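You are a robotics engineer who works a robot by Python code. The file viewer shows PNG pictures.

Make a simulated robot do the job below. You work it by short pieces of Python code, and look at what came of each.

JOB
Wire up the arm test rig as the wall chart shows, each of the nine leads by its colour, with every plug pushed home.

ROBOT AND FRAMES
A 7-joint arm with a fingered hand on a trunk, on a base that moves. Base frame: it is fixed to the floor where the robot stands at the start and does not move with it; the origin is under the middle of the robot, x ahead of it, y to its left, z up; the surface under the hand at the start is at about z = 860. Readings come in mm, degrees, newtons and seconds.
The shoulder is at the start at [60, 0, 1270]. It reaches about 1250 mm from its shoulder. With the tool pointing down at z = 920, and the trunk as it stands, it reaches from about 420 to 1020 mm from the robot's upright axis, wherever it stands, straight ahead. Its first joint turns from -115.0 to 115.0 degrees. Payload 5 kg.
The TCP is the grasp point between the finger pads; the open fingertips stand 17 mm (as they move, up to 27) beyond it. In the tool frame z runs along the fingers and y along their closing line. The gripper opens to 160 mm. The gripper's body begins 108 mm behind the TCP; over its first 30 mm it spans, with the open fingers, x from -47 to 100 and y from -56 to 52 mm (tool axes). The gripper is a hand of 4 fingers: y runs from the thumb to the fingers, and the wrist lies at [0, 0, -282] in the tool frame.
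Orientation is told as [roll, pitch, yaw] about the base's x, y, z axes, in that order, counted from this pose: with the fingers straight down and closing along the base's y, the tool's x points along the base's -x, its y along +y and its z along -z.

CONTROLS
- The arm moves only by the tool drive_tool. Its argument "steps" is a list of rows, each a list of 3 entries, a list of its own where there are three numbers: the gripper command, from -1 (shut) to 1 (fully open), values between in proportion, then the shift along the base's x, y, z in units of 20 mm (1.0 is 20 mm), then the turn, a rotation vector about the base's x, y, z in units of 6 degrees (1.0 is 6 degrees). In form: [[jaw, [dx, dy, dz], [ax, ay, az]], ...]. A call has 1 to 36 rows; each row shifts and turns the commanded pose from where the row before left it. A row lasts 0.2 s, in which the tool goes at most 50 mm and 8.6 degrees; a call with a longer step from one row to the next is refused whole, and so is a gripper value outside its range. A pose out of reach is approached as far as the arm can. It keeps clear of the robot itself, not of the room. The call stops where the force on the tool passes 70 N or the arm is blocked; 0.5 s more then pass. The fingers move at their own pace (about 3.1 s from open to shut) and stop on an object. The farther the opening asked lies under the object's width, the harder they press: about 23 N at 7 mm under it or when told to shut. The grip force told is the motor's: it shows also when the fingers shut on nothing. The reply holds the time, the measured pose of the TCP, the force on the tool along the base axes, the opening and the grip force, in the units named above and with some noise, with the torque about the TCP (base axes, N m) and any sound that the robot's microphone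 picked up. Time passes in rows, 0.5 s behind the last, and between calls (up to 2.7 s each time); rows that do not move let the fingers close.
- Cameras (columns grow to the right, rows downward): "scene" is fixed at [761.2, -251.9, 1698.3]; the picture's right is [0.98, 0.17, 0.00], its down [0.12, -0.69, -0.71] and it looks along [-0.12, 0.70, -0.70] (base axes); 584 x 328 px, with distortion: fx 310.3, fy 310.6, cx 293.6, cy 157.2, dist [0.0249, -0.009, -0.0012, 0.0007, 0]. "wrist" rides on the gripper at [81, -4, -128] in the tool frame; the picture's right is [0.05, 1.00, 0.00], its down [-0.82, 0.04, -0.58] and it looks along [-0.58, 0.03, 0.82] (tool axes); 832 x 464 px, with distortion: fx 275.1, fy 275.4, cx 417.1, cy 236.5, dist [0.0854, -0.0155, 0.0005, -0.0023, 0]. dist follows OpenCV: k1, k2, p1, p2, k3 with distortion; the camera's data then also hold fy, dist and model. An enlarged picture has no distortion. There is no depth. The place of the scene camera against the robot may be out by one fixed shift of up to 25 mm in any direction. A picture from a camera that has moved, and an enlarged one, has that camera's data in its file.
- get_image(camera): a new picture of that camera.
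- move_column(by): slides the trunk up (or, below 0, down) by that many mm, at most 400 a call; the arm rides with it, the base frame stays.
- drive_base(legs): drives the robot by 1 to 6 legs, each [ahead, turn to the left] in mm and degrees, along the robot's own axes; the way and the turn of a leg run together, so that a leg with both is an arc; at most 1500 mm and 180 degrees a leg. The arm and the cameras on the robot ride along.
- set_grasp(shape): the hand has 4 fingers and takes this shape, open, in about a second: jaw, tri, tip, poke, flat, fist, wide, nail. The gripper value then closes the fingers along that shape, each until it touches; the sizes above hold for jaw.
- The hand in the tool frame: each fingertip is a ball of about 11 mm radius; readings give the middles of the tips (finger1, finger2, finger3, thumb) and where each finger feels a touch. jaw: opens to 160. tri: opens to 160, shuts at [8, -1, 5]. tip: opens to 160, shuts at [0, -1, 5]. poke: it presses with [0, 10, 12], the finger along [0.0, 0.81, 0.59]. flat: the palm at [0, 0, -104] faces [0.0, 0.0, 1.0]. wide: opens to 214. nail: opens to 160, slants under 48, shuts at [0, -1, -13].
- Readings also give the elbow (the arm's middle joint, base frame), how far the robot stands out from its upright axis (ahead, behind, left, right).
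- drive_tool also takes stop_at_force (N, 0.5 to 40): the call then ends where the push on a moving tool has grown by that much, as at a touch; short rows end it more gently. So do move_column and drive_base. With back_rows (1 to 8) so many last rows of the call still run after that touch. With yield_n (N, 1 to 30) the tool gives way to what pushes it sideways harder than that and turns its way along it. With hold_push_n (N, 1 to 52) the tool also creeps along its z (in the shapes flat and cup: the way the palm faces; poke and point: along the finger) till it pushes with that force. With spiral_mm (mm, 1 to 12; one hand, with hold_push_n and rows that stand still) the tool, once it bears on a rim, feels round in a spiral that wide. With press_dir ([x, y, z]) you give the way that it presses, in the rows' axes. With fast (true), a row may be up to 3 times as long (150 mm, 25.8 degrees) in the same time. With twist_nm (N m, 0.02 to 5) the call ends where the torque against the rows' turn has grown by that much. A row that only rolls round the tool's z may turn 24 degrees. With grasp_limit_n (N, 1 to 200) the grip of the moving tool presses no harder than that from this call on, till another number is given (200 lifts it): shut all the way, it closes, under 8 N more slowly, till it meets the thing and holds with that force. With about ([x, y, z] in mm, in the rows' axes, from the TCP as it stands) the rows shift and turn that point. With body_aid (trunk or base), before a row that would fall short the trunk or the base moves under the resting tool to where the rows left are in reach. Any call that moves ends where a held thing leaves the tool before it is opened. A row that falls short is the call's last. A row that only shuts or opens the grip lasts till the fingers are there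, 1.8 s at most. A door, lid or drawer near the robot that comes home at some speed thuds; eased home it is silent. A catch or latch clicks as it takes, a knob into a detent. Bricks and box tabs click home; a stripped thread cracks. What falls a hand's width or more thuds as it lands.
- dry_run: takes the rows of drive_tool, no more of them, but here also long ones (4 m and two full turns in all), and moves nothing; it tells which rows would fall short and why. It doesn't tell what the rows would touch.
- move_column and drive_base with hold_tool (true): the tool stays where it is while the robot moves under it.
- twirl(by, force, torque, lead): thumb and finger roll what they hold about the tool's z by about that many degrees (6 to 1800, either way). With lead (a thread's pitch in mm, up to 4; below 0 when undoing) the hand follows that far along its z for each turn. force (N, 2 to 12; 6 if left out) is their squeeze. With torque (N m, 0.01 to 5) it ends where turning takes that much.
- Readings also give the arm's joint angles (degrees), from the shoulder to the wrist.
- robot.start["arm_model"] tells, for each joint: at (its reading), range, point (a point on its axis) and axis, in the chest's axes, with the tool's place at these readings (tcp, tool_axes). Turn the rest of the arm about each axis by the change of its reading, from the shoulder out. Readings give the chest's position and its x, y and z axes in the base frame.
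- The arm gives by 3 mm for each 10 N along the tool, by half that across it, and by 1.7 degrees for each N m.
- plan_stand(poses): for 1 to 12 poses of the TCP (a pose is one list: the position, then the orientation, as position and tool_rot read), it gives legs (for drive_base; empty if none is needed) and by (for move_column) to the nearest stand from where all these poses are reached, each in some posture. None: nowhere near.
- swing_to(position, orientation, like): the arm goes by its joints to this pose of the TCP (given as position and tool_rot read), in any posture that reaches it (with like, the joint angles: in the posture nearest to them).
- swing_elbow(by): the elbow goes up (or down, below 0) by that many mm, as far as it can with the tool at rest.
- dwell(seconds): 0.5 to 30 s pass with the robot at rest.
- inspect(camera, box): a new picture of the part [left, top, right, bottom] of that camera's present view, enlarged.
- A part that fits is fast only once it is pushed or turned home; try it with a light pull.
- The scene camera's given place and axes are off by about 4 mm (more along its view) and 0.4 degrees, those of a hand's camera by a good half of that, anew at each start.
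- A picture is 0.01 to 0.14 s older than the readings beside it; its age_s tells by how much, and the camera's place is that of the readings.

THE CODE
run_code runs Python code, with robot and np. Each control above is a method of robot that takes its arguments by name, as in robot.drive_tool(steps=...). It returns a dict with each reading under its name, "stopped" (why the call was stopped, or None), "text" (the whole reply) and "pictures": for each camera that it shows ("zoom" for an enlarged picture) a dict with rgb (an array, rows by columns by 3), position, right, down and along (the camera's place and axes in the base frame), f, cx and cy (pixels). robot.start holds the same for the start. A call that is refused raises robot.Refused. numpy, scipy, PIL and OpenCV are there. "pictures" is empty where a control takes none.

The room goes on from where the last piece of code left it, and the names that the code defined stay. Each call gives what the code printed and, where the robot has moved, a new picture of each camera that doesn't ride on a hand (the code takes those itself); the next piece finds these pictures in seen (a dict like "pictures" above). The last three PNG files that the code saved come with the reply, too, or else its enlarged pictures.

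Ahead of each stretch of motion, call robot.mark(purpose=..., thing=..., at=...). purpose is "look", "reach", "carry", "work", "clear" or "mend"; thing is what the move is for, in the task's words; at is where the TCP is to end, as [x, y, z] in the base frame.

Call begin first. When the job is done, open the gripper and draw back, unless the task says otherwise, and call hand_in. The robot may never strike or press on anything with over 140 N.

Request:
begin()

```text
The code runs in /workdir/runs/start0.
time: 0.0
position: [637.7, -16.3, 1167.4]
tool_rot: [0.1, 0.0, 0.0]
contact_force: [0.3, 0.2, 0.3]
wrist_torque: [0.0, 0.02, -0.02]
finger_gap: 160.1
grip_force: 0.1
shape: jaw
fingertips: [[30.5, 89.7, 7.2], [0.3, 90.7, 7.5], [-30.0, 90.2, 6.6], [-0.7, -92.4, 3.9]]
joint angles: [18.7, 20.6, 20.5, 112.6, -9.4, 48.3, -83.1]
elbow: [268.3, -53.9, 1722.2]
trunk travel left (down, up): [-625.0, 365.0]
robot x, y, heading: [1.3, 0.2, -0.1]
stands out: [696.0, 310.0, 370.0, 350.0]
chest position: [0.5, -0.5, 1269.6]
chest axes: [[1.0, 0.0, -0.0001], [0.0, 1.0, -0.0001], [0.0001, 0.0001, 1.0]]
at 0 s; pictures: scene
```

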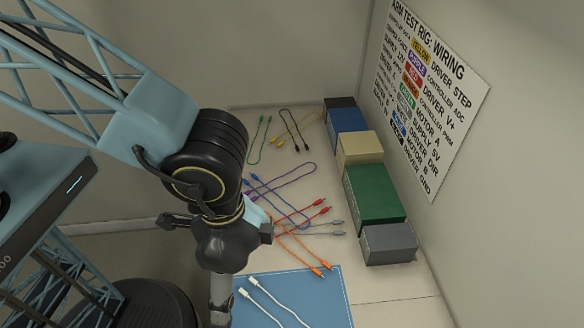

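```python
from PIL import Image
import cv2, os
print(robot.start.keys())
print({k:v for k,v in robot.start.items() if k not in ('pictures','text')})
def save(p,name):
    Image.fromarray(np.asarray(p['rgb']).astype(np.uint8)).save(name)
r=robot.get_image(camera='wrist')
print(r['text'])
w0=r['pictures']['wrist']
print({k:v for k,v in w0.items() if k!='rgb'})
save(w0,'w0.png')
r=robot.inspect(camera='scene',box=[360,0,500,210])
z=r['pictures']['zoom']; print({k:v for k,v in z.items() if k!='rgb'}, z['rgb'].shape)
save(z,'chart.png')
r=robot.inspect(camera='scene',box=[220,85,430,328])
z=r['pictures']['zoom']; print({k:v for k,v in z.items() if k!='rgb'}, z['rgb'].shape)
save(z,'table.png')
```

```text
dict_keys(['stopped', 'text', 'time', 'position', 'tool_rot', 'contact_force', 'wrist_torque', 'finger_gap', 'grip_force', 'shape', 'fingertips', 'joint angles', 'elbow', 'trunk travel left (down, up)', 'robot x, y, heading', 'stands out', 'chest position', 'chest axes', 'pictures', 'arm_model'])
{'stopped': None, 'time': 0.0, 'position': [637.7, -16.3, 1167.4], 'tool_rot': [0.1, 0.0, 0.0], 'contact_force': [0.3, 0.2, 0.3], 'wrist_torque': [0.0, 0.02, -0.02], 'finger_gap': 160.1, 'grip_force': 0.1, 'shape': 'jaw', 'fingertips': [[30.5, 89.7, 7.2], [0.3, 90.7, 7.5], [-30.0, 90.2, 6.6], [-0.7, -92.4, 3.9]], 'joint angles': [18.7, 20.6, 20.5, 112.6, -9.4, 48.3, -83.1], 'elbow': [268.3, -53.9, 1722.2], 'trunk travel left (down, up)': [-625.0, 365.0], 'robot x, y, heading': [1.3, 0.2, -0.1], 'stands out': [696.0, 310.0, 370.0, 350.0], 'chest position': [0.5, -0.5, 1269.6], 'chest axes': [[1.0, 0.0, -0.0001], [0.0, 1.0, -0.0001], [0.0001, 0.0001, 1.0]], 'arm_model': {'at': [18.69, 20.63, 20.52, 112.63, -9.43, 48.32, -83.09], 'range': [[-112.0, 112.0], [-18.0, 155.0], [-147.0, 147.0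], [2.0, 147.0], [-164.0, 164.0], [-115.0, 115.0], [-172.0, 172.0]], 'point': [[59.9, -0.1, -99.9], [59.9, -0.1, 0.1], [109.9, -17.0, 140.2], [267.2, -54.2, 453.0], [405.6, -44.5, 386.9], [637.9, -16.1, 178.6], [638.0, -16.0, 108.6]], 'axis': [[0.0001, 0.0001, -1.0], [0.3204, 0.9473, 0.0001], [0.3337, -0.1129, 0.9359], [-0.0107, 0.9923, 0.1235], [0.7417, 0.0907, -0.6646], [-0.1204, 0.9927, 0.0012], [0.0003, 0.0012, -1.0]], 'slides': [False, False, False, False, False, False, False], 'tcp': [638.0, -15.7, -103.1], 'tool_axes': [[-1.0, -0.0001, -0.0003], [-0.0001, 1.0, 0.0012], [0.0003, 0.0012, -1.0]]}}
taken
{'position': array([ 557. ,  -19.3, 1295.2]), 'right': array([-5.140e-02,  9.987e-01,  4.000e-04]), 'down': array([0.8158, 0.0417, 0.5768]), 'along': array([ 0.5761,  0.03  , -0.8169]), 'f': 275.1, 'cx': 417.1, 'cy': 236.5, 'fy': 275.4, 'dist': array([ 0.0854, -0.0155,  0.0005, -0.0023,  0.    ]), 'model': 'radial', 'age_s': 0.073}
{'position': array([ 761.2, -251.9, 1698.3]), 'right': array([0.9847, 0.1742, 0.    ]), 'down': array([ 0.1222, -0.6907, -0.7128]), 'along': array([-0.1241,  0.7019, -0.7014]), 'f': 487.3, 'cx': 105.8, 'cy': 244.5, 'age_s': 0.094} (327, 584, 3)
{'position': array([ 761.2, -251.9, 1698.3]), 'right': array([0.9847, 0.1742, 0.    ]), 'down': array([ 0.1222, -0.6907, -0.7128]), 'along': array([-0.1241,  0.7019, -0.7014]), 'f': 420.1, 'cx': 249.9, 'cy': 97.3, 'age_s': 0.094} (327, 584, 3)
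at 0 s; pictures: w0.png, chart.png, table.png
```

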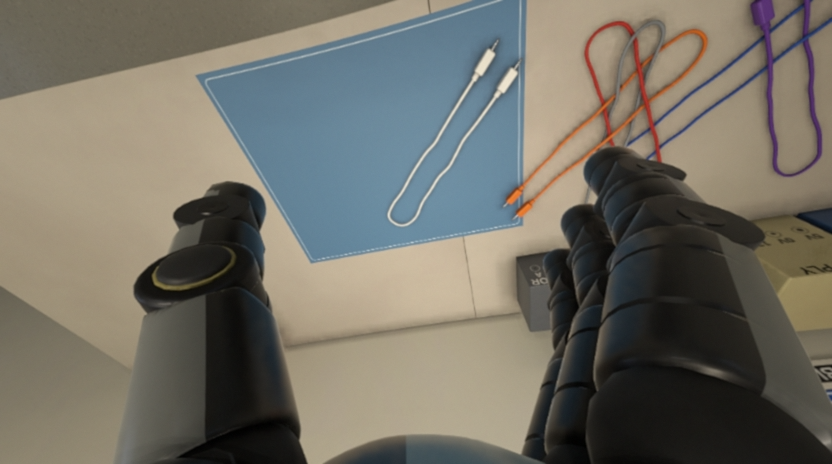

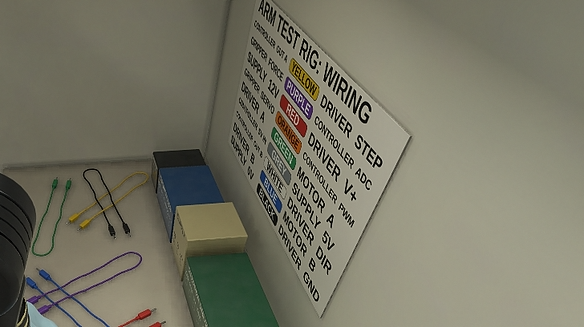

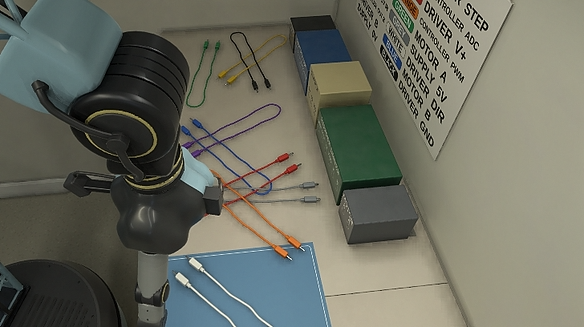

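```python
def zoom(cam,box,name=None,scale=1):
    r=robot.inspect(camera=cam,box=[int(b) for b in box])
    z=r['pictures']['zoom']
    if name:
        im=Image.fromarray(np.asarray(z['rgb']).astype(np.uint8))
        if scale!=1: im=im.resize((int(im.width*scale),int(im.height*scale)),Image.LANCZOS)
        im.save(name)
    return z
z1=zoom('scene',[370,0,470,56],'c1.png',2)
z2=zoom('scene',[370,50,470,106],'c2.png',2)
z3=zoom('scene',[370,100,470,156],'c3.png',2)
print({k:v for k,v in z1.items() if k!='rgb'})
```

```text
{'position': array([ 761.2, -251.9, 1698.3]), 'right': array([0.9847, 0.1742, 0.    ]), 'down': array([ 0.1222, -0.6907, -0.7128]), 'along': array([-0.1241,  0.7019, -0.7014]), 'f': 1823.6, 'cx': -443.3, 'cy': 914.5, 'age_s': 0.094}
at 0 s; pictures: c1.png, c2.png, c3.png
```

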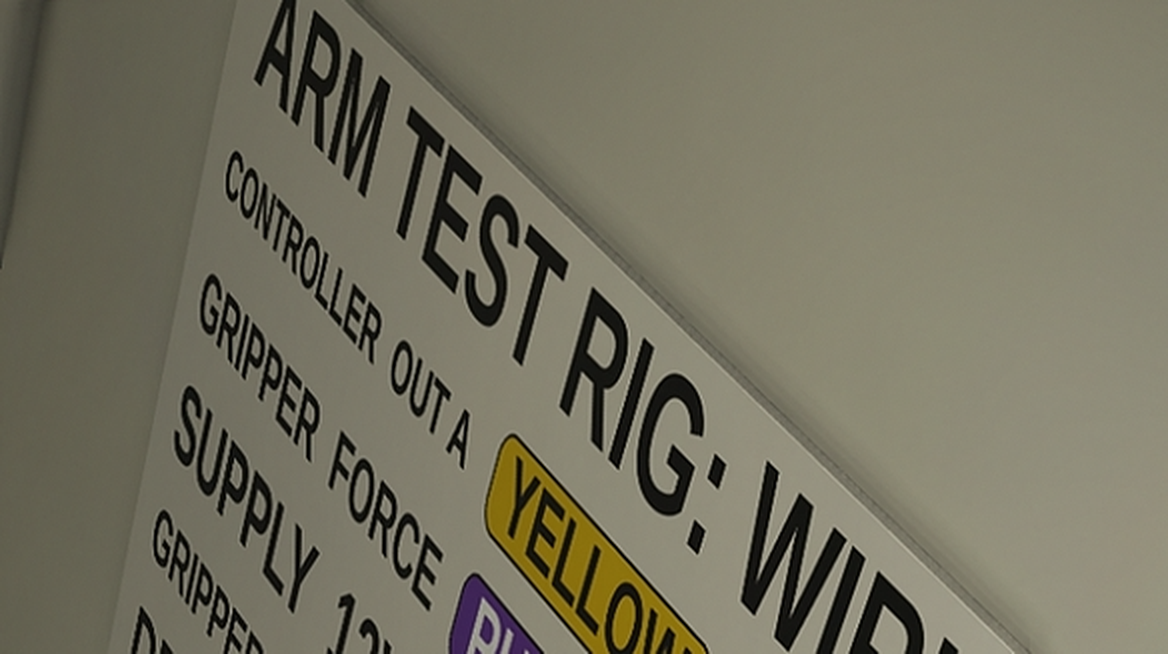

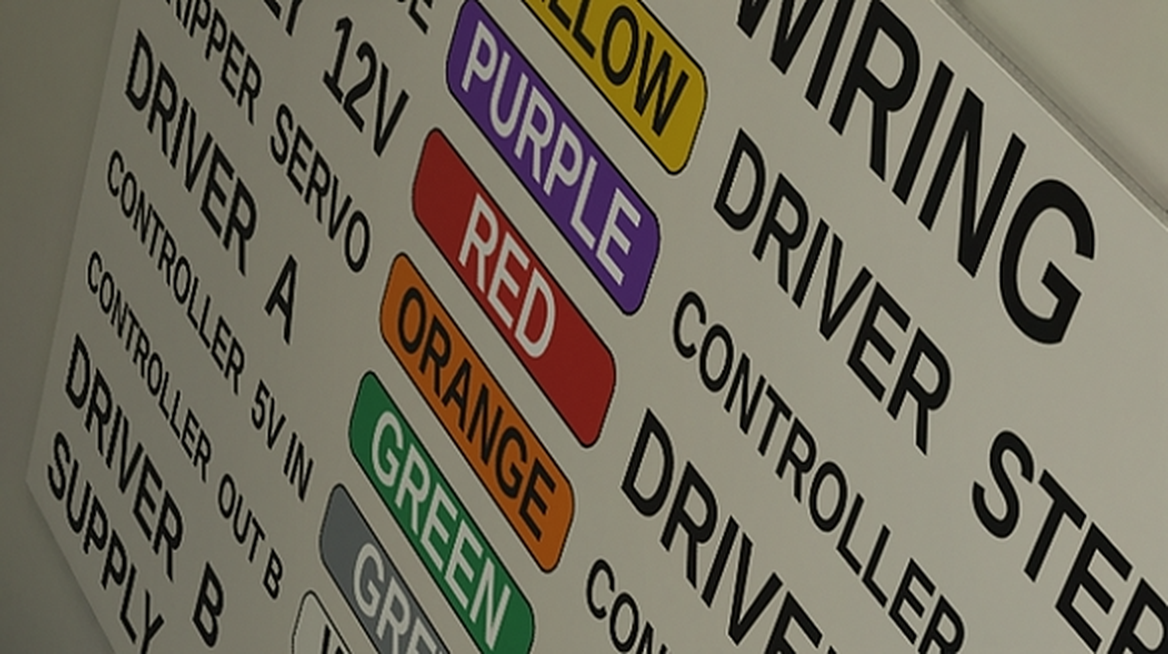

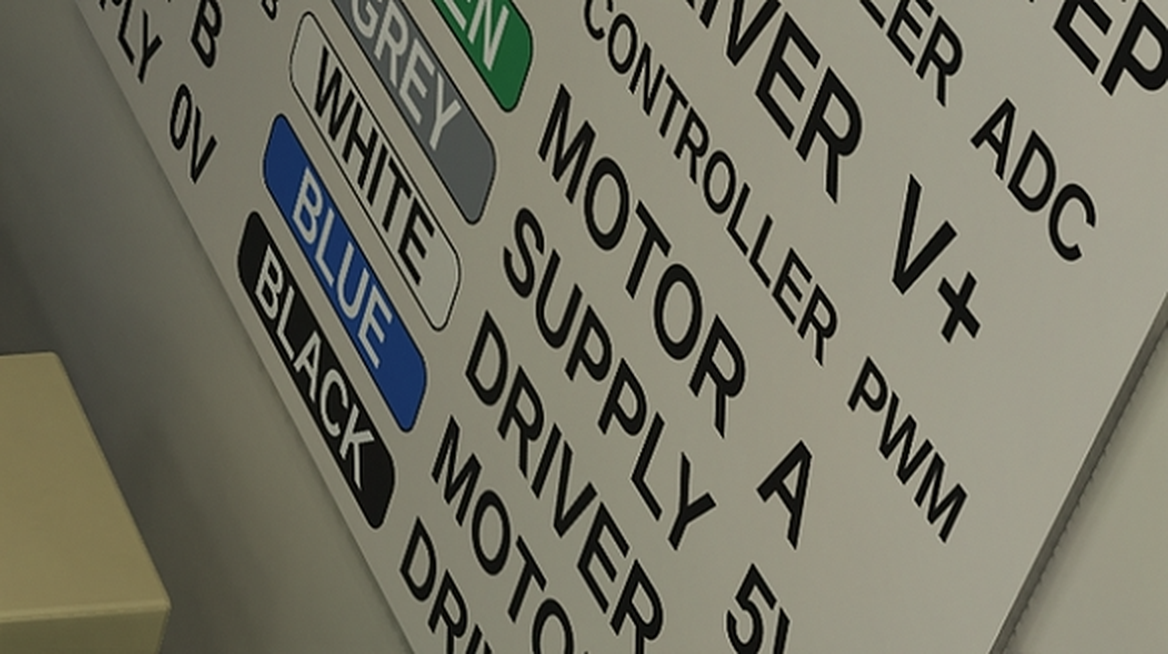

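```python
def proj(c,P):
    P=np.asarray(P,float)
    d=P-np.asarray(c['position'])
    r,dn,al=axes(c)
    X=d@r;Y=d@dn;Z=d@al
    x=X/Z;y=Y/Z
    if 'dist' in c and c['dist'] is not None:
        k1,k2,p1,p2,k3=c['dist']; r2=x*x+y*y
        rad=1+k1*r2+k2*r2**2+k3*r2**3
        x,y=x*rad+2*p1*x*y+p2*(r2+2*x*x), y*rad+p1*(r2+2*y*y)+2*p2*x*y
    return np.stack([c['f']*x+c['cx'],c.get('fy',c['f'])*y+c['cy']],-1),Z
def axes(c):
    M=np.stack([c['right'],c['down'],c['along']],1).astype(float)
    U,S,Vt=np.linalg.svd(M); M=U@Vt
    return M[:,0],M[:,1],M[:,2]
def ray(c,uv):
    u,v=uv
    x=(u-c['cx'])/c['f'];y=(v-c['cy'])/c.get('fy',c['f'])
    if 'dist' in c and c['dist'] is not None:
        K=np.array([[c['f'],0,c['cx']],[0,c.get('fy',c['f']),c['cy']],[0,0,1]])
        x,y=cv2.undistortPointsIter(np.array([[[u,v]]],float),K,np.asarray(c['dist'],float),None,None,(cv2.TERM_CRITERIA_COUNT,50,0))[0,0]
    r,dn,al=axes(c)
    d=x*r+y*dn+al
    return np.asarray(c['position'],float),d/np.linalg.norm(d)
def hit(c,uv,val=860,n=(0,0,1)):
    o,d=ray(c,uv); n=np.asarray(n,float)
    t=(val-o@n)/(d@n); return o+t*d
def tri(obs):
    A=np.zeros((3,3));b=np.zeros(3); rs=[]
    for c,uv in obs:
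        o,d=ray(c,uv); M=np.eye(3)-np.outer(d,d); A+=M;b+=M@o; rs.append((o,M))
    p=np.linalg.solve(A,b)
    return p,[round(float(np.linalg.norm(M@(p-o))),2) for o,M in rs]
def planeview(cams,origin,ex,ey,W,H,res=1.0):
    uu,vv=np.meshgrid(np.arange(int(W/res))*res,np.arange(int(H/res))*res)
    P=np.asarray(origin,float)+uu[...,None]*np.asarray(ex,float)+vv[...,None]*np.asarray(ey,float)
    out=np.zeros(P.shape,np.uint8); best=np.full(P.shape[:2],-1.0)
    for c in cams:
        uv,Z=proj(c,P); h,w=c['rgb'].shape[:2]
        m=np.minimum(np.minimum(uv[...,0],w-1-uv[...,0]),np.minimum(uv[...,1],h-1-uv[...,1]))
        m[Z<=1]=-1
        im=cv2.remap(np.asarray(c['rgb']).astype(np.uint8),uv[...,0].astype(np.float32),uv[...,1].astype(np.float32),cv2.INTER_CUBIC)
        s=(m>best)&(m>=0); out[s]=im[s]; best[s]=m[s]
    return out
def tiles(cam,box,w=97,h=54,ov=6):
    out=[]
    xs=np.arange(box[0],box[2]-ov,w-ov); ys=np.arange(box[1],box[3]-ov,h-ov)
    Wm,Hm=(584,328) if cam=='scene' else (832,464)
    for y in ys:
        for x in xs:
            x=min(x,Wm-w);y_=min(y,Hm-h)
            out.append(zoom(cam,[x,y_,x+w,y_+h]))
    return out
from PIL import ImageDraw
def topview(cams,x0,x1,y0,y1,z=860,res=1.0,name=None,grid=50,gain=1.0):
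    # picture: up = +x, left = +y
    im=planeview(cams,[x1,y1,z],[0,-1,0],[-1,0,0],y1-y0,x1-x0,res)
    im=np.clip(im.astype(float)*gain,0,255).astype(np.uint8)
    I=Image.fromarray(im); D=ImageDraw.Draw(I)
    if grid:
        for x in np.arange(np.ceil(x0/grid)*grid,x1+.1,grid):
            v=(x1-x)/res; D.line([0,v,8,v],fill=(255,0,0)); D.text((10,v-5),str(int(x)),fill=(255,255,0))
            for y in np.arange(np.ceil(y0/grid)*grid,y1+.1,grid):
                u=(y1-y)/res; D.line([u-2,v,u+2,v],fill=(255,0,255)); D.line([u,v-2,u,v+2],fill=(255,0,255))
        for y in np.arange(np.ceil(y0/grid)*grid,y1+.1,grid):
            u=(y1-y)/res; D.line([u,0,u,8],fill=(255,0,0)); D.text((u-8,10),str(int(y)),fill=(255,255,0))
    if name: I.save(name)
    return I
T0=tiles('scene',[220,90,430,328])
topview(T0,350,1050,-100,1100,860,0.8,'top0.png',gain=1.3)
topview([w0],350,1050,-400,700,860,0.8,'top0w.png',gain=1.3)
TC=tiles('scene',[370,0,495,210])
sc=robot.start['pictures']['scene']
im=planeview(TC,[980,1000,1500],[0,-1,0],[0,0,-1],1000,700,1.0)
Image.fromarray(im).save('chartrect.png')
```

```text
at 0 s; pictures: top0.png, top0w.png, chartrect.png
```

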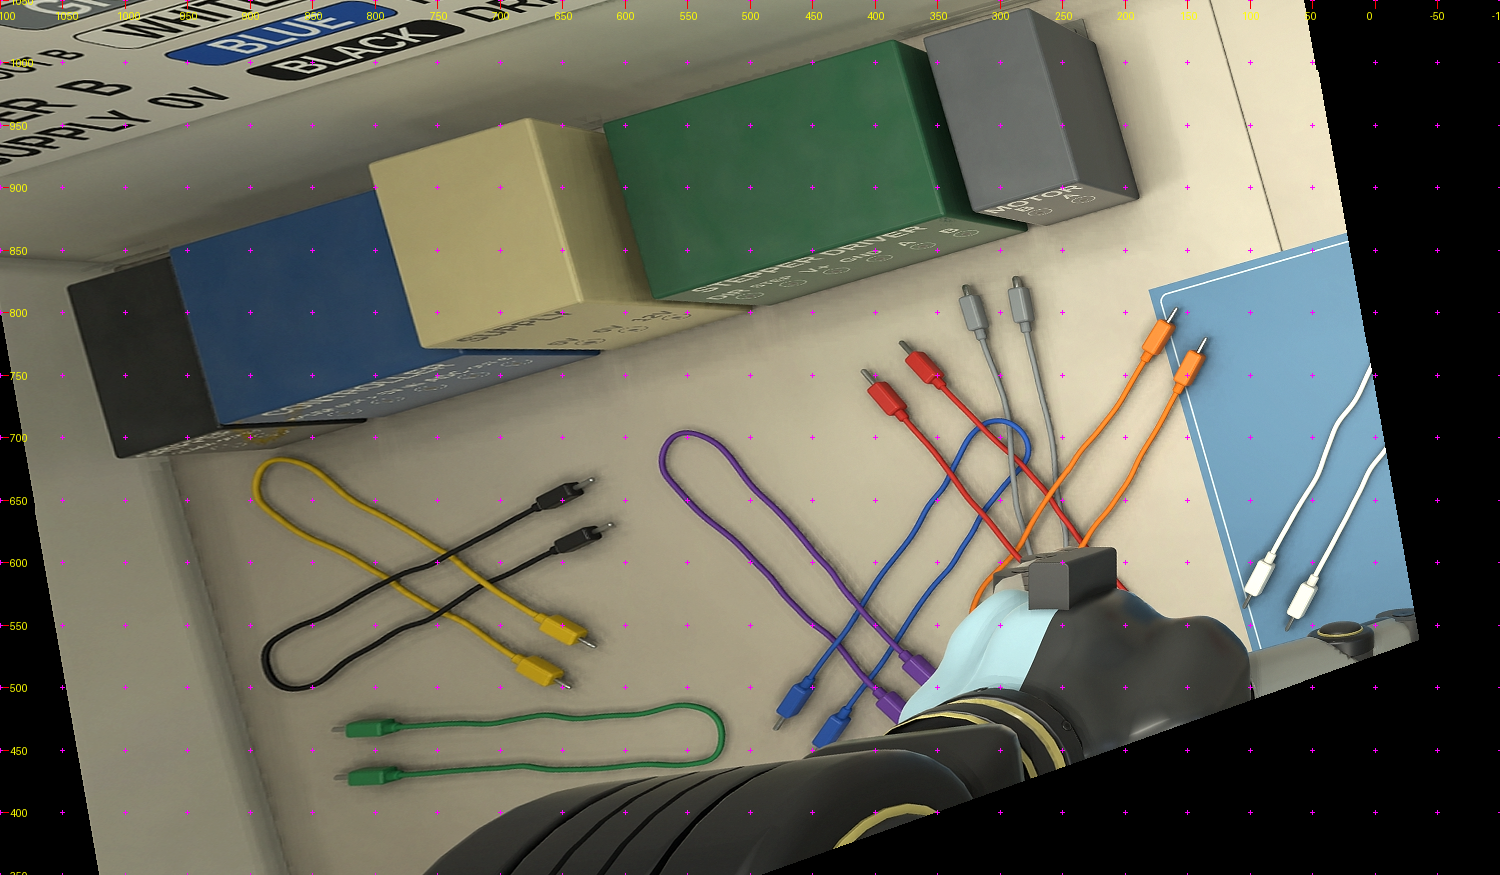

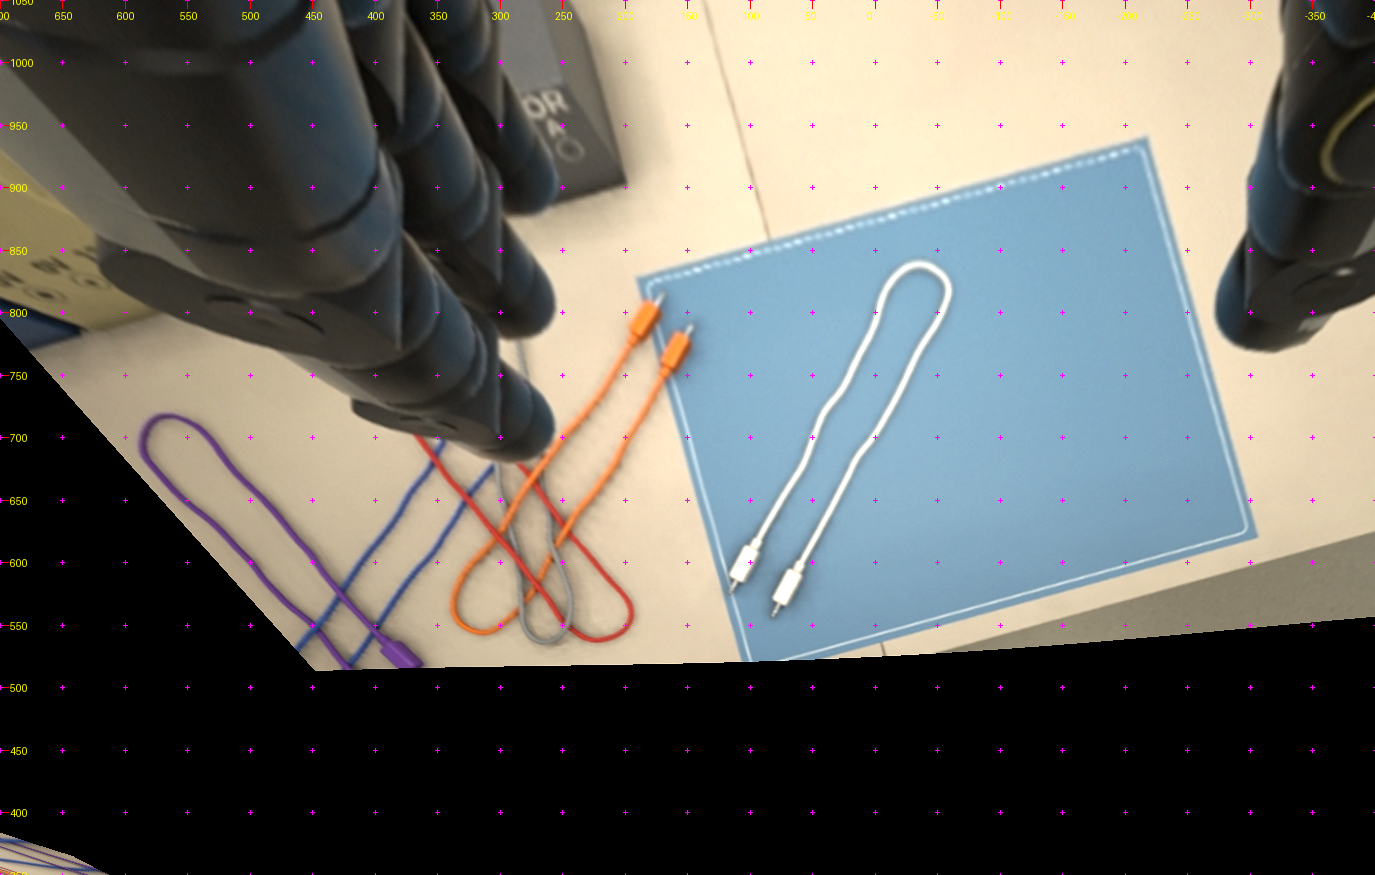

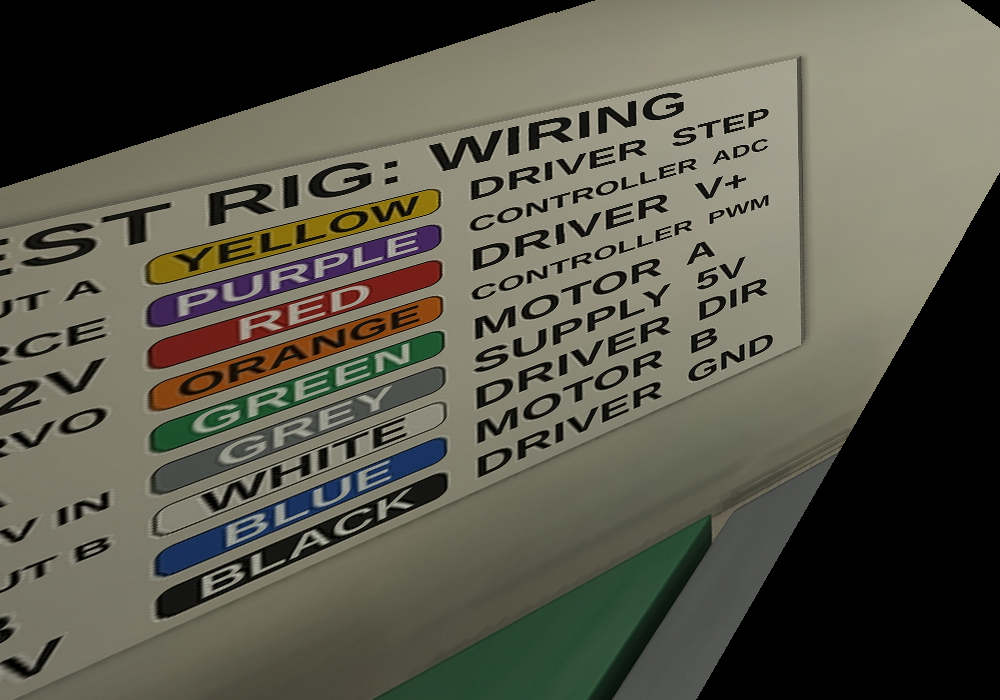

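```python
zw=zoom('wrist',[430,30,570,108],'a.png',1.5)
print(zw['rgb'].shape, zw['f'])
z=zoom('scene',[280,190,377,244],'b.png',2)
zw2=zoom('wrist',[450,170,620,330],'c.png',1.5)
```

```text
(461, 832, 3) 1691.9
at 0 s; pictures: a.png, b.png, c.png
```

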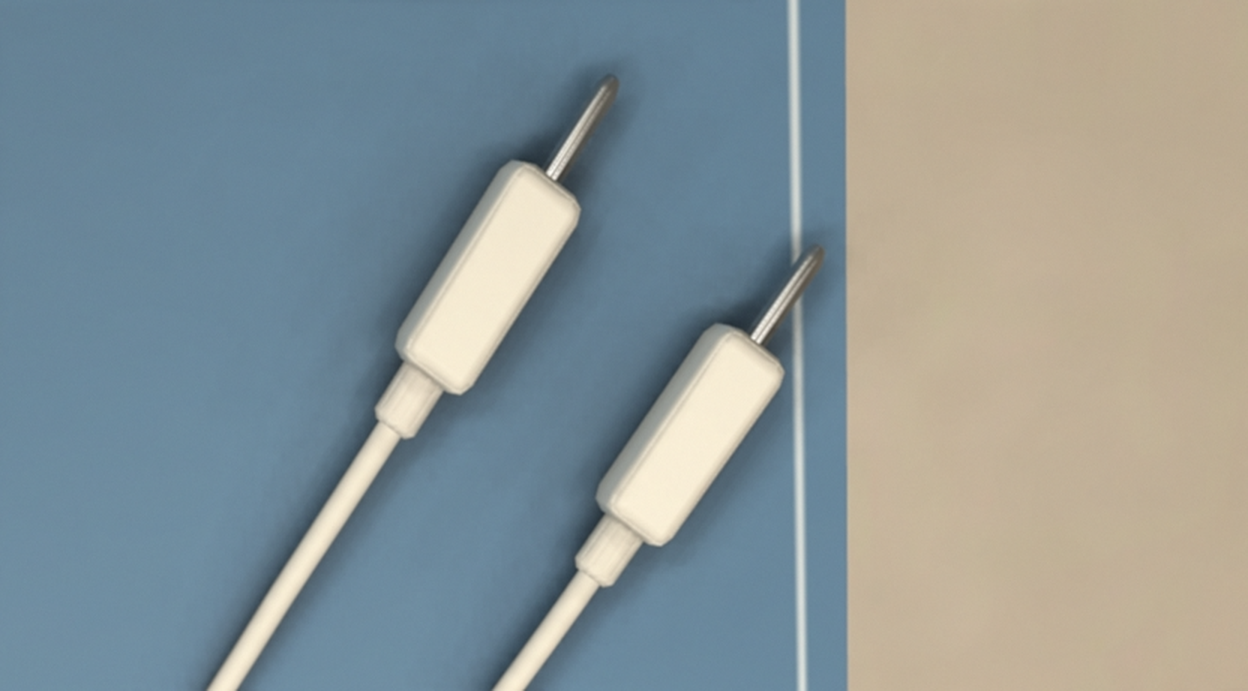

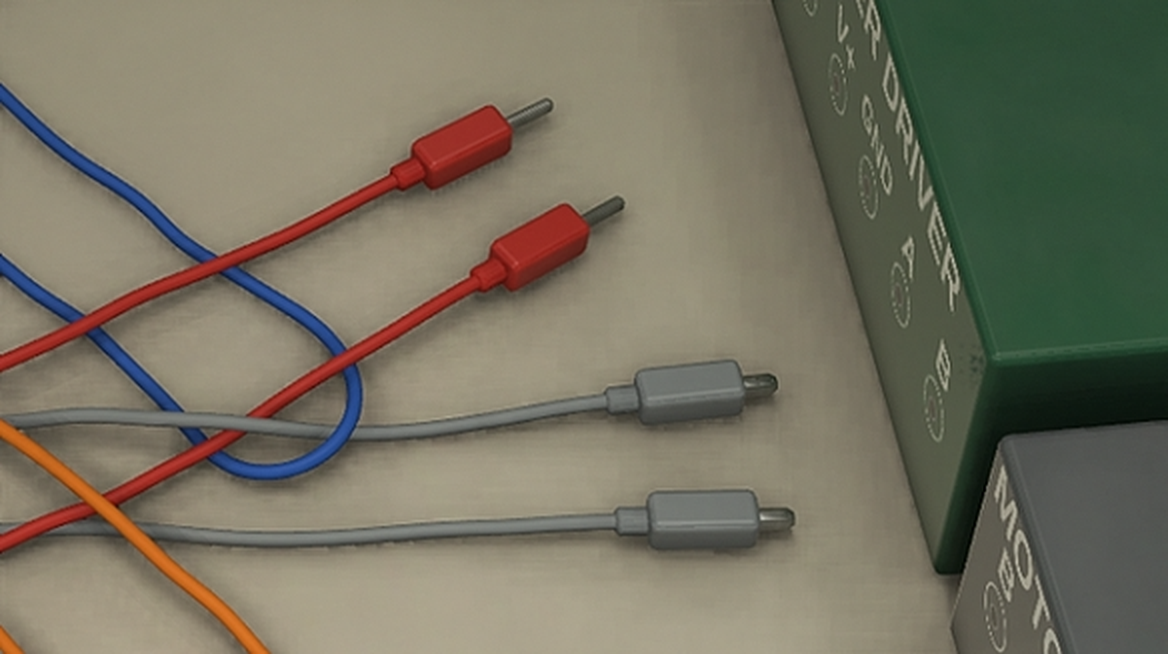

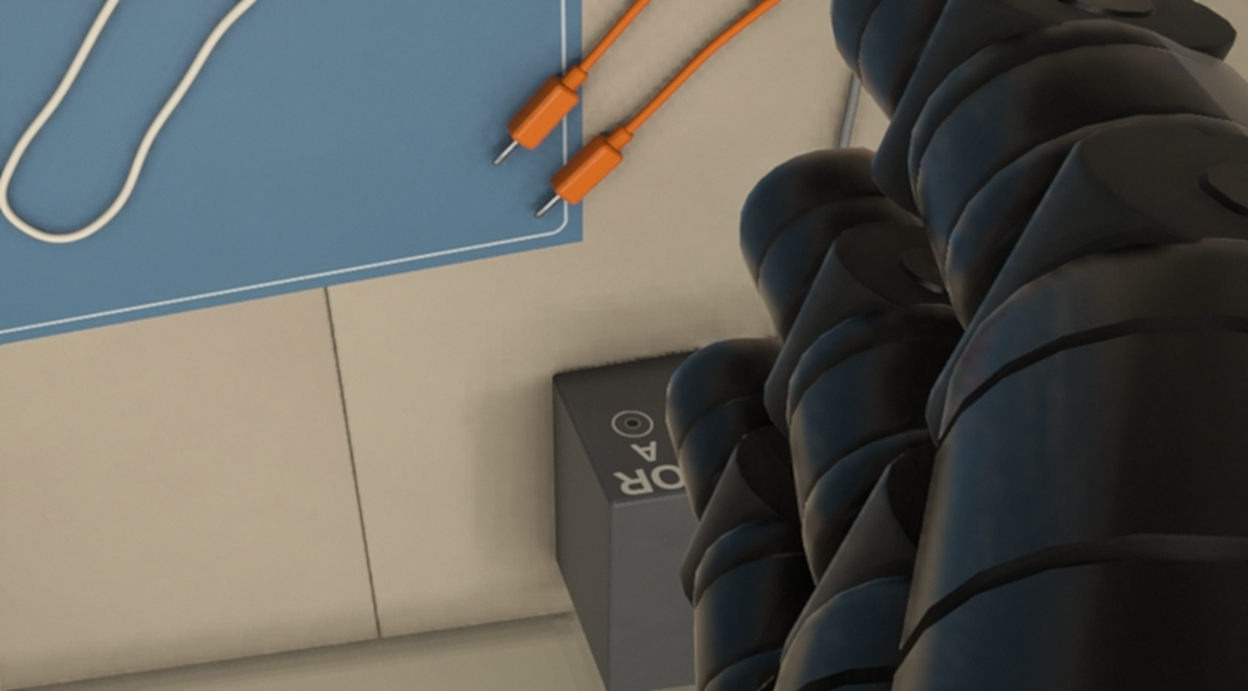

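```python
topview([zw],545,625,50,130,872,0.1,'a.png',grid=10)
TH=np.radians(15.3)
U=np.array([np.cos(TH),np.sin(TH),0]);V=np.array([-np.sin(TH),np.cos(TH),0]);Zv=np.array([0,0,1.])
def uv_(P): P=np.asarray(P,float); return np.array([P@U,P@V,P[2]])
# mat corners in the wrist picture
for p in [(196,75),(311,263),(522,224)]:
    print(hit(w0,p,860).round(1), uv_(hit(w0,p,860)).round(1))
for p in [(553,375),(700,351)]:
    P=hit(zw2,np.array(p)/1.5,860); print('motor base',P.round(1),uv_(P).round(1))
P0=hit(zw2,np.array((553,375))/1.5,860)
for p in [(632,423),(611,503)]:
    P=hit(zw2,np.array(p)/1.5,P0@U,U); print('motor',P.round(1),uv_(P).round(1))
# scene
def tp(px): return np.array([1050-px[1]*.8,1100-px[0]*.8,860])
for n,p in dict(motorBR=(1139,198),motorBL=(1045,225),drvBR=(1028,230),drvBL=(757,307),supBR=(752,309),supBL=(603,350),conBR=(599,354),conBL=(368,418),gripBR=(366,421),wall=(200,540),wall2=(290,860),mat=(1149,290)).items():
    print(n,uv_(tp(p)).round(1))
im=planeview(T0,897*U+720*V+1000*Zv,-V,-Zv,800,150,0.55)
Image.fromarray(np.clip(im*1.5,0,255).astype(np.uint8)).save('b.png')
```

```text
[ 620.4 -304.8  860. ] [ 518.  -457.7  860. ]
[ 941.1 -216.4  860. ] [ 850.6 -457.1  860. ]
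[825.5 190.1 860. ] [846.4 -34.5 860. ]
motor base [903.6 199.4 860. ] [924.1 -46.1 860. ]
motor base [886.  263.5 860. ] [924.1  20.3 860. ]
motor [897.5 221.4 899.1] [924.1 -23.3 899.1]
motor [903.6 199.1 942.8] [924.1 -46.4 942.8]
motorBR [909.8 -53.2 860. ]
motorBL [908.8  25.1 860. ]
drvBR [908.6  39.2 860. ]
drvBL [906.3 264.6 860. ]
supBR [905.9 268.9 860. ]
supBL [905.7 392.5 860. ]
conBR [903.4 396.5 860. ]
conBL [902.8 588.2 860. ]
gripBR [900.9 590.4 860. ]
wall [844.1 743.6 860. ]
wall2 [578.2 741.7 860. ]
mat [836.7 -41.5 860. ]
at 0 s; pictures: a.png, b.png
```

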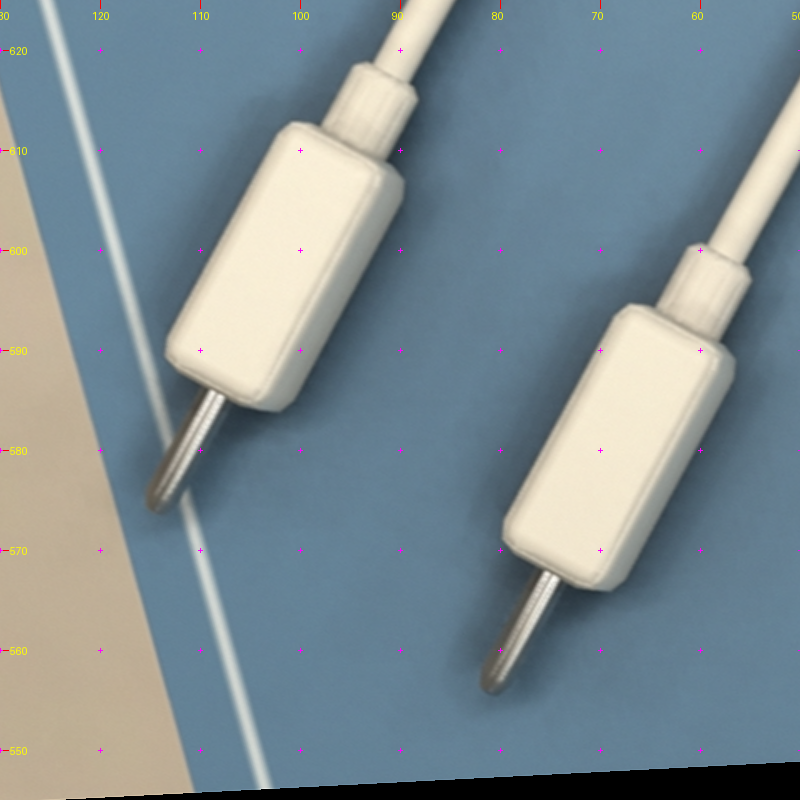

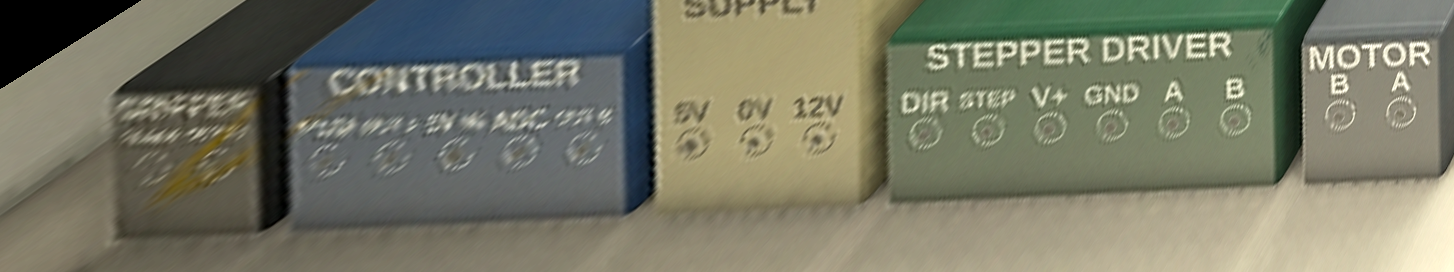

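```python
zoom('wrist',[140,160,330,266],'a.png',1.2)
zoom('wrist',[560,10,740,170],'b.png',1.7)
zoom('scene',[245,100,342,160],'c.png',2)
print(robot.plan_stand(poses=[list(900*U+644*V+905*Zv)+[0,-20,15.3], list(900*U-23*V+905*Zv)+[0,-20,15.3]]))
```

```text
{'stopped': None, 'text': 'legs: [[0.0, 71.6], [237.2, 0.0], [0.0, -71.6]]\nby: 0.0', 'legs': [[0.0, 71.6], [237.2, 0.0], [0.0, -71.6]], 'by': 0.0, 'pictures': {}}
at 0 s; pictures: scene, a.png, b.png, c.png
```

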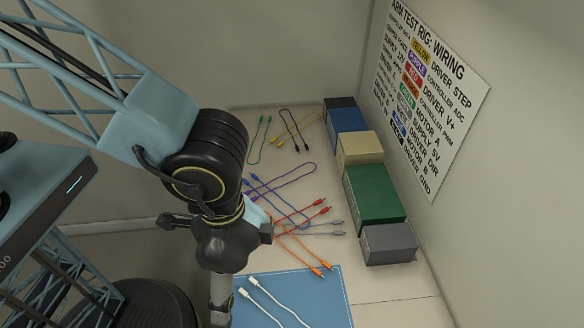

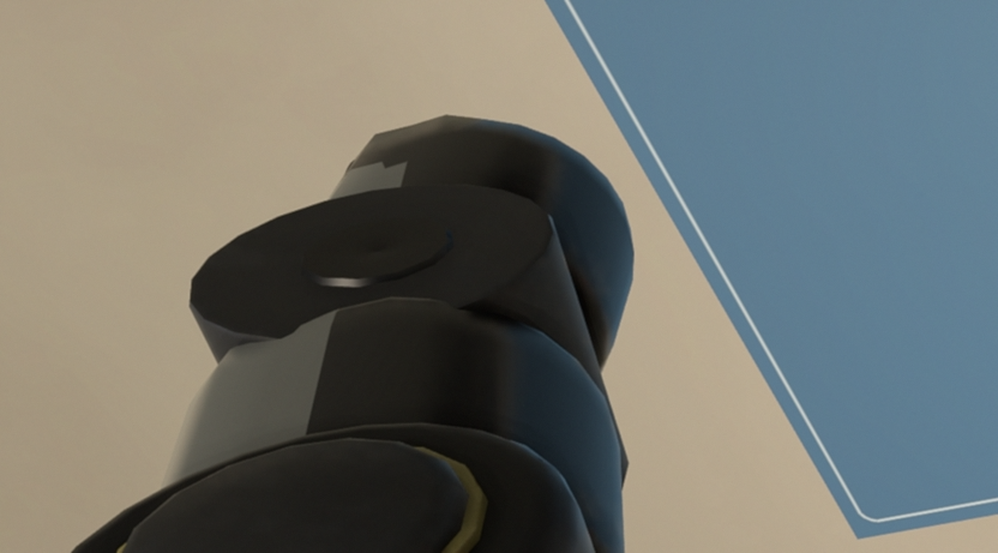

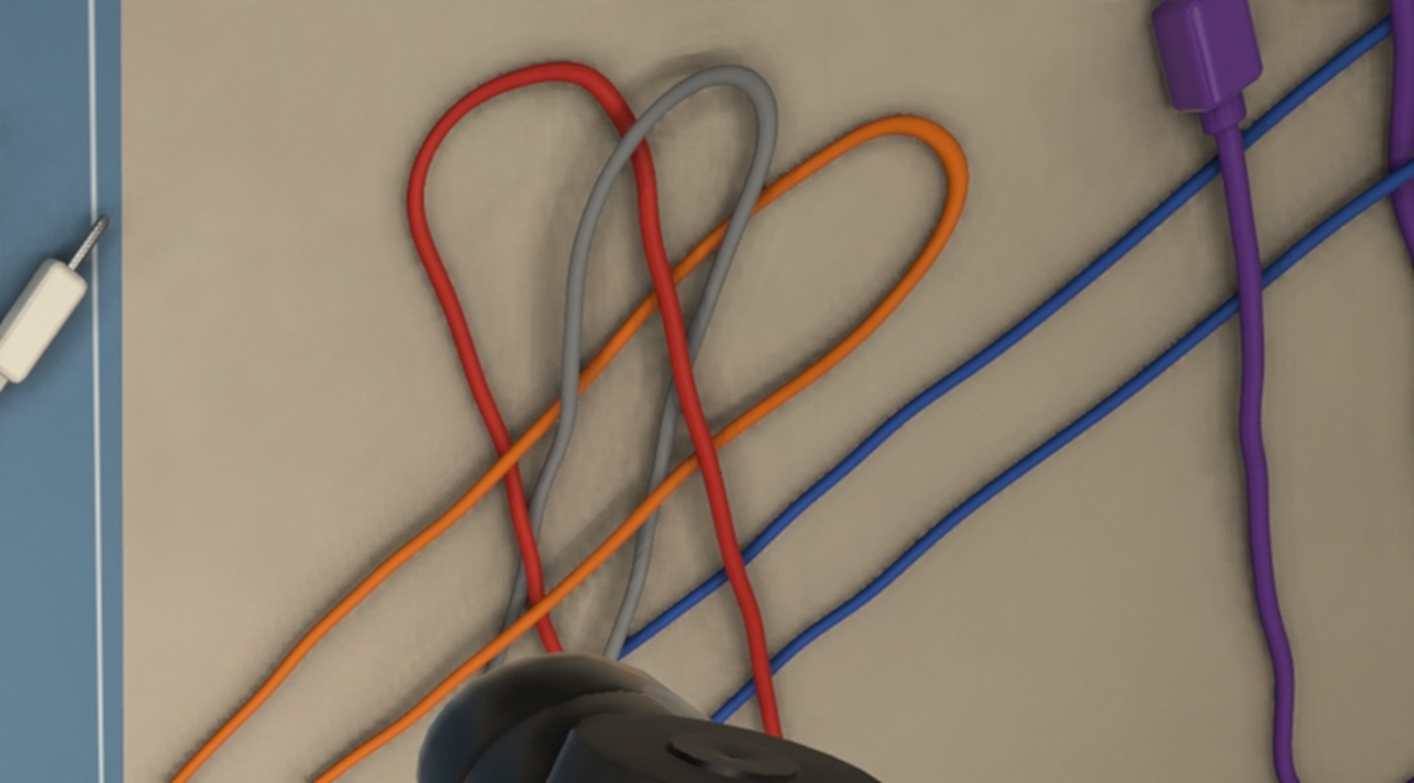

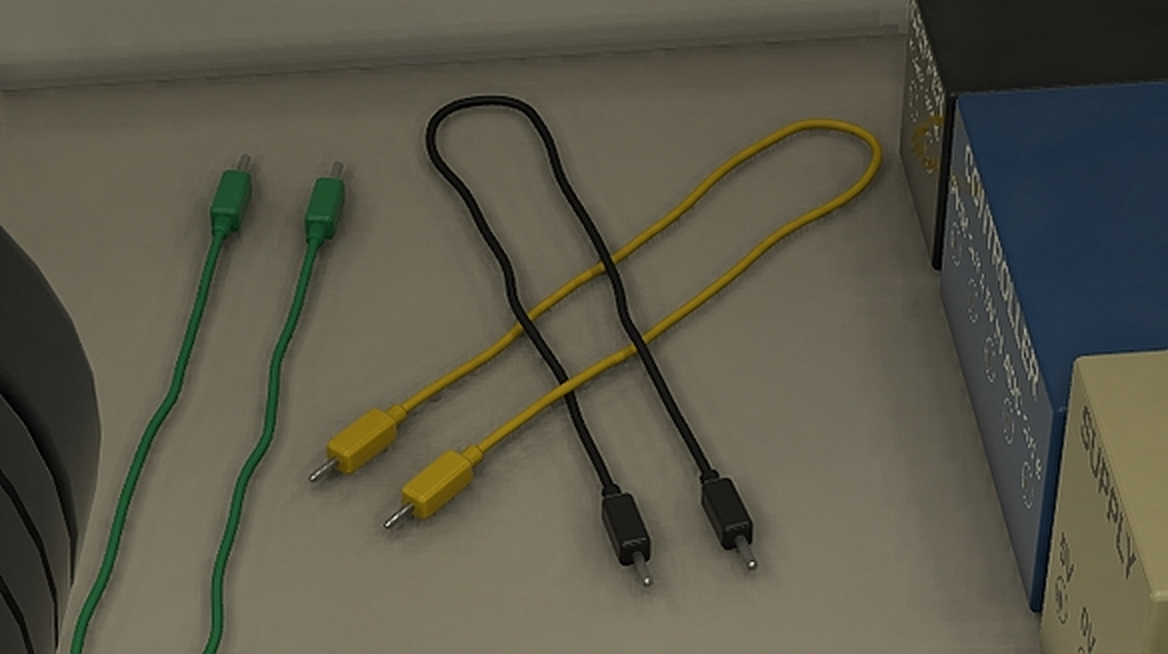

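```python
from scipy.spatial.transform import Rotation as Rot
R0=np.diag([-1.,1,-1])
def Rrpy(rpy): return Rot.from_euler('xyz',rpy,degrees=True).as_matrix()@R0
def B(u,v,z): return u*U+v*V+z*Zv
THd=np.degrees(TH)
S=dict(p=np.array(robot.start['position'],float),rpy=np.array([0.,0,0]),gap=160.,last=robot.start)
def jawv(g): return float(np.clip(g/80-1,-1,1))
def brief(r):
    ks=['time','position','tool_rot','contact_force','wrist_torque','finger_gap','grip_force','fingertips','joint angles']
    print('stopped:',r['stopped'],'| uvz',uv_(r['position']).round(1),'|',' '.join(f"{k}={r[k]}" for k in ks if k in r))
    known=('time','position','tool_rot','contact_force','wrist_torque','finger_gap','grip_force','shape','fingertips','joint angles','elbow','trunk travel','robot x','stands out','chest')
    for l in r['text'].split('\n'):
        if l and not l.startswith(known): print('   >',l)
def plan(wps,v=40.,w=7.5,smooth=3,start=None):
    """wps: list of (p,rpy,gap[,v]); returns sampled poses"""
    p,rpy,g=(S['p'],S['rpy'],S['gap']) if start is None else start
    X=[np.r_[p,rpy,g]];T=[0.]
    for wp in wps:
        x=np.r_[wp[0],wp[1],wp[2]].astype(float); vv=wp[3] if len(wp)>3 else v
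        d=x-X[-1]
        ang=np.linalg.norm(d[3:6])
        T.append(T[-1]+max(np.linalg.norm(d[:3])/vv,ang/w,abs(d[6])/10.5,1e-3)); X.append(x)
    X=np.array(X);T=np.array(T); n=int(np.ceil(T[-1]-1e-6)); n=max(n,1)
    ts=np.arange(n+1)*T[-1]/n
    Y=np.stack([np.interp(ts,T,X[:,k]) for k in range(7)],1)
    if smooth>1:
        Yp=np.vstack([np.repeat(Y[:1],smooth-1,0),Y,np.repeat(Y[-1:],smooth-1,0)])
        Y=np.stack([np.convolve(Yp[:,k],np.ones(smooth)/smooth,'valid') for k in range(7)],1)
    return Y
def rows_of(Y):
    rows=[]
    for a,b in zip(Y[:-1],Y[1:]):
        rv=Rot.from_matrix(Rrpy(b[3:6])@Rrpy(a[3:6]).T).as_rotvec(degrees=True)
        rows.append([jawv(b[6]),[float(x) for x in (b[:3]-a[:3])/20],[float(x) for x in rv/6]])
    return rows
def sync(r):
    S['p']=np.array(r['position'],float)
    q=np.array(r['tool_rot'],float); q[2]+=360*np.round((S['rpy'][2]-q[2])/360); S['rpy']=q
def run(Y,quiet=False,**kw):
    rows=rows_of(Y); r=None
    nch=int(np.ceil(len(rows)/36)); sz=int(np.ceil(len(rows)/nch))
    for i in range(0,len(rows),sz):
        r=robot.drive_tool(steps=rows[i:i+sz],**kw)
        y=Y[min(i+sz,len(rows))]
        S['p']=y[:3].copy();S['rpy']=y[3:6].copy();S['gap']=float(y[6]);S['last']=r
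        if r['stopped']:
            sync(r); break
    if not quiet:
        brief(r); print('   err',(np.array(r['position'])-S['p']).round(1),'rows',len(rows))
    return r
def go(wps,v=40.,w=7.5,smooth=3,quiet=False,**kw): return run(plan(wps,v,w,smooth),quiet,**kw)
def dry(wps,**kw):
    rows=rows_of(plan(wps,**kw))
    if len(rows)>36: rows=rows_of(plan(wps,v=100,w=15,smooth=1))
    t=robot.dry_run(steps=rows)['text']; print('dry:',t); return t
hov=B(750,215,1050)
wp=[(hov,[0,-20,THd+5],30)]
dry(wp)
robot.mark(purpose='reach',thing='red lead plug',at=[float(x) for x in hov])
r=robot.set_grasp(shape='tip'); brief(r)
r=go(wp)
print(r['pictures'].keys())
w1=robot.get_image(camera='wrist')['pictures']['wrist']; save(w1,'w.png')
```

```text
dry: every row is in reach
fingertips at the last pose, as now bent (base frame): [[611.0, 481.0, 1033.0], [638.0, 491.0, 1043.0], [664.0, 501.0, 1054.0], [700.0, 320.0, 1046.0]]
stopped: None | uvz [ 610.8 -184.  1167.5] | time=0.9 position=[637.7, -16.3, 1167.5] tool_rot=[0.1, 0.0, 0.0] contact_force=[-0.1, -0.4, -0.6] wrist_torque=[-0.01, 0.0, -0.01] finger_gap=160.1 grip_force=0.0 fingertips=[[29.3, 121.7, -13.4], [0.3, 90.7, 7.5], [-29.8, 121.9, -12.3], [0.0, -93.2, 4.2]] joint angles=[18.7, 20.6, 20.5, 112.6, -9.4, 48.3, -83.1]
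stopped: None | uvz [ 748.7  213.9 1050.5] | time=4.4 position=[665.7, 403.9, 1050.5] tool_rot=[0.2, -20.0, 20.2] contact_force=[-0.4, -0.4, 0.1] wrist_torque=[-0.04, -0.02, 0.02] finger_gap=31.3 grip_force=0.0 fingertips=[[30.7, 120.3, -10.5], [0.5, 24.3, 5.1], [-30.5, 120.5, -10.2], [0.4, -27.7, 3.0]] joint angles=[-26.6, 35.5, 11.7, 107.7, -33.6, 21.1, -45.4]
   > joints allow a turn about the tool's z of: [300.0, -150.0]
   err [-1.  -1.4  0.5] rows 15
dict_keys([])
at 4 s; pictures: scene, w.png
```

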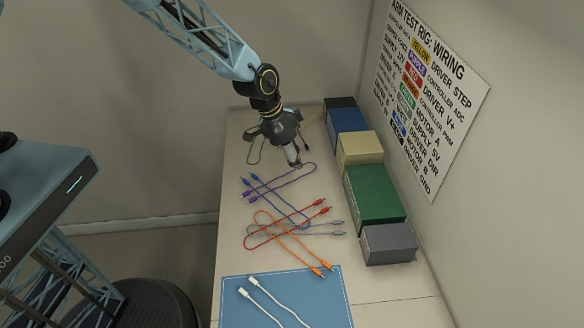

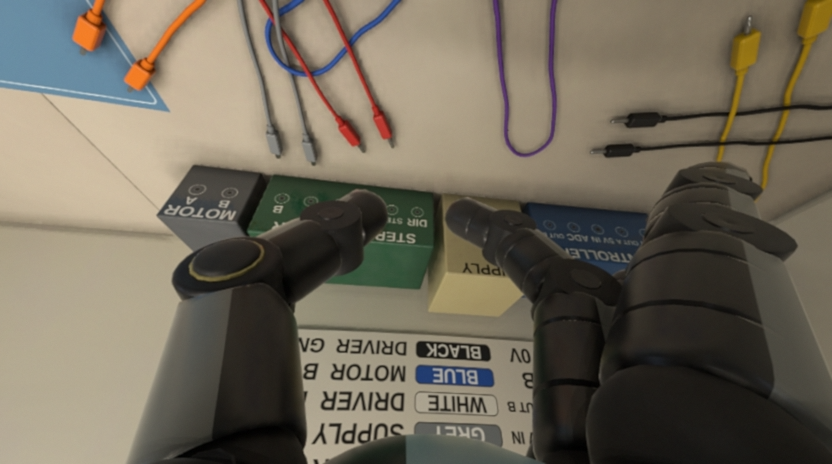

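```python
W1=tiles('wrist',[140,0,832,290],w=200,h=111,ov=10)
im=planeview(W1,B(924,700,1000),-V,-Zv,780,150,0.5)
Image.fromarray(np.clip(im*1.4,0,255).astype(np.uint8)).save('a.png')
def tview(cams,u0,u1,v0,v1,z=866,res=1.0,name=None,grid=50,gain=1.3,marks=()):
    im=planeview(cams,B(u1,v1,z),-V,-U,v1-v0,u1-u0,res)
    I=Image.fromarray(np.clip(im.astype(float)*gain,0,255).astype(np.uint8)); D=ImageDraw.Draw(I)
    if grid:
        for x in np.arange(np.ceil(u0/grid)*grid,u1+.1,grid):
            b=(u1-x)/res; D.text((2,b-5),str(int(x)),fill=(255,255,0))
            for y in np.arange(np.ceil(v0/grid)*grid,v1+.1,grid):
                a=(v1-y)/res; D.line([a-2,b,a+2,b],fill=(255,0,255)); D.line([a,b-2,a,b+2],fill=(255,0,255))
        for y in np.arange(np.ceil(v0/grid)*grid,v1+.1,grid):
            a=(v1-y)/res; D.text((a-8,2),str(int(y)),fill=(255,255,0))
    for m in marks:
        a=(v1-m[1])/res;b=(u1-m[0])/res;rr=m[2]/res; D.ellipse([a-rr,b-rr,a+rr,b+rr],outline=(0,255,255))
    if name: I.save(name)
    return I
tview(W1,600,960,-120,640,866,0.5,'b.png')
T1=tiles('scene',[215,90,430,328])
tview(T1,490,960,-150,760,866,0.6,'c.png')
```

```text
at 4 s; pictures: a.png, b.png, c.png
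```

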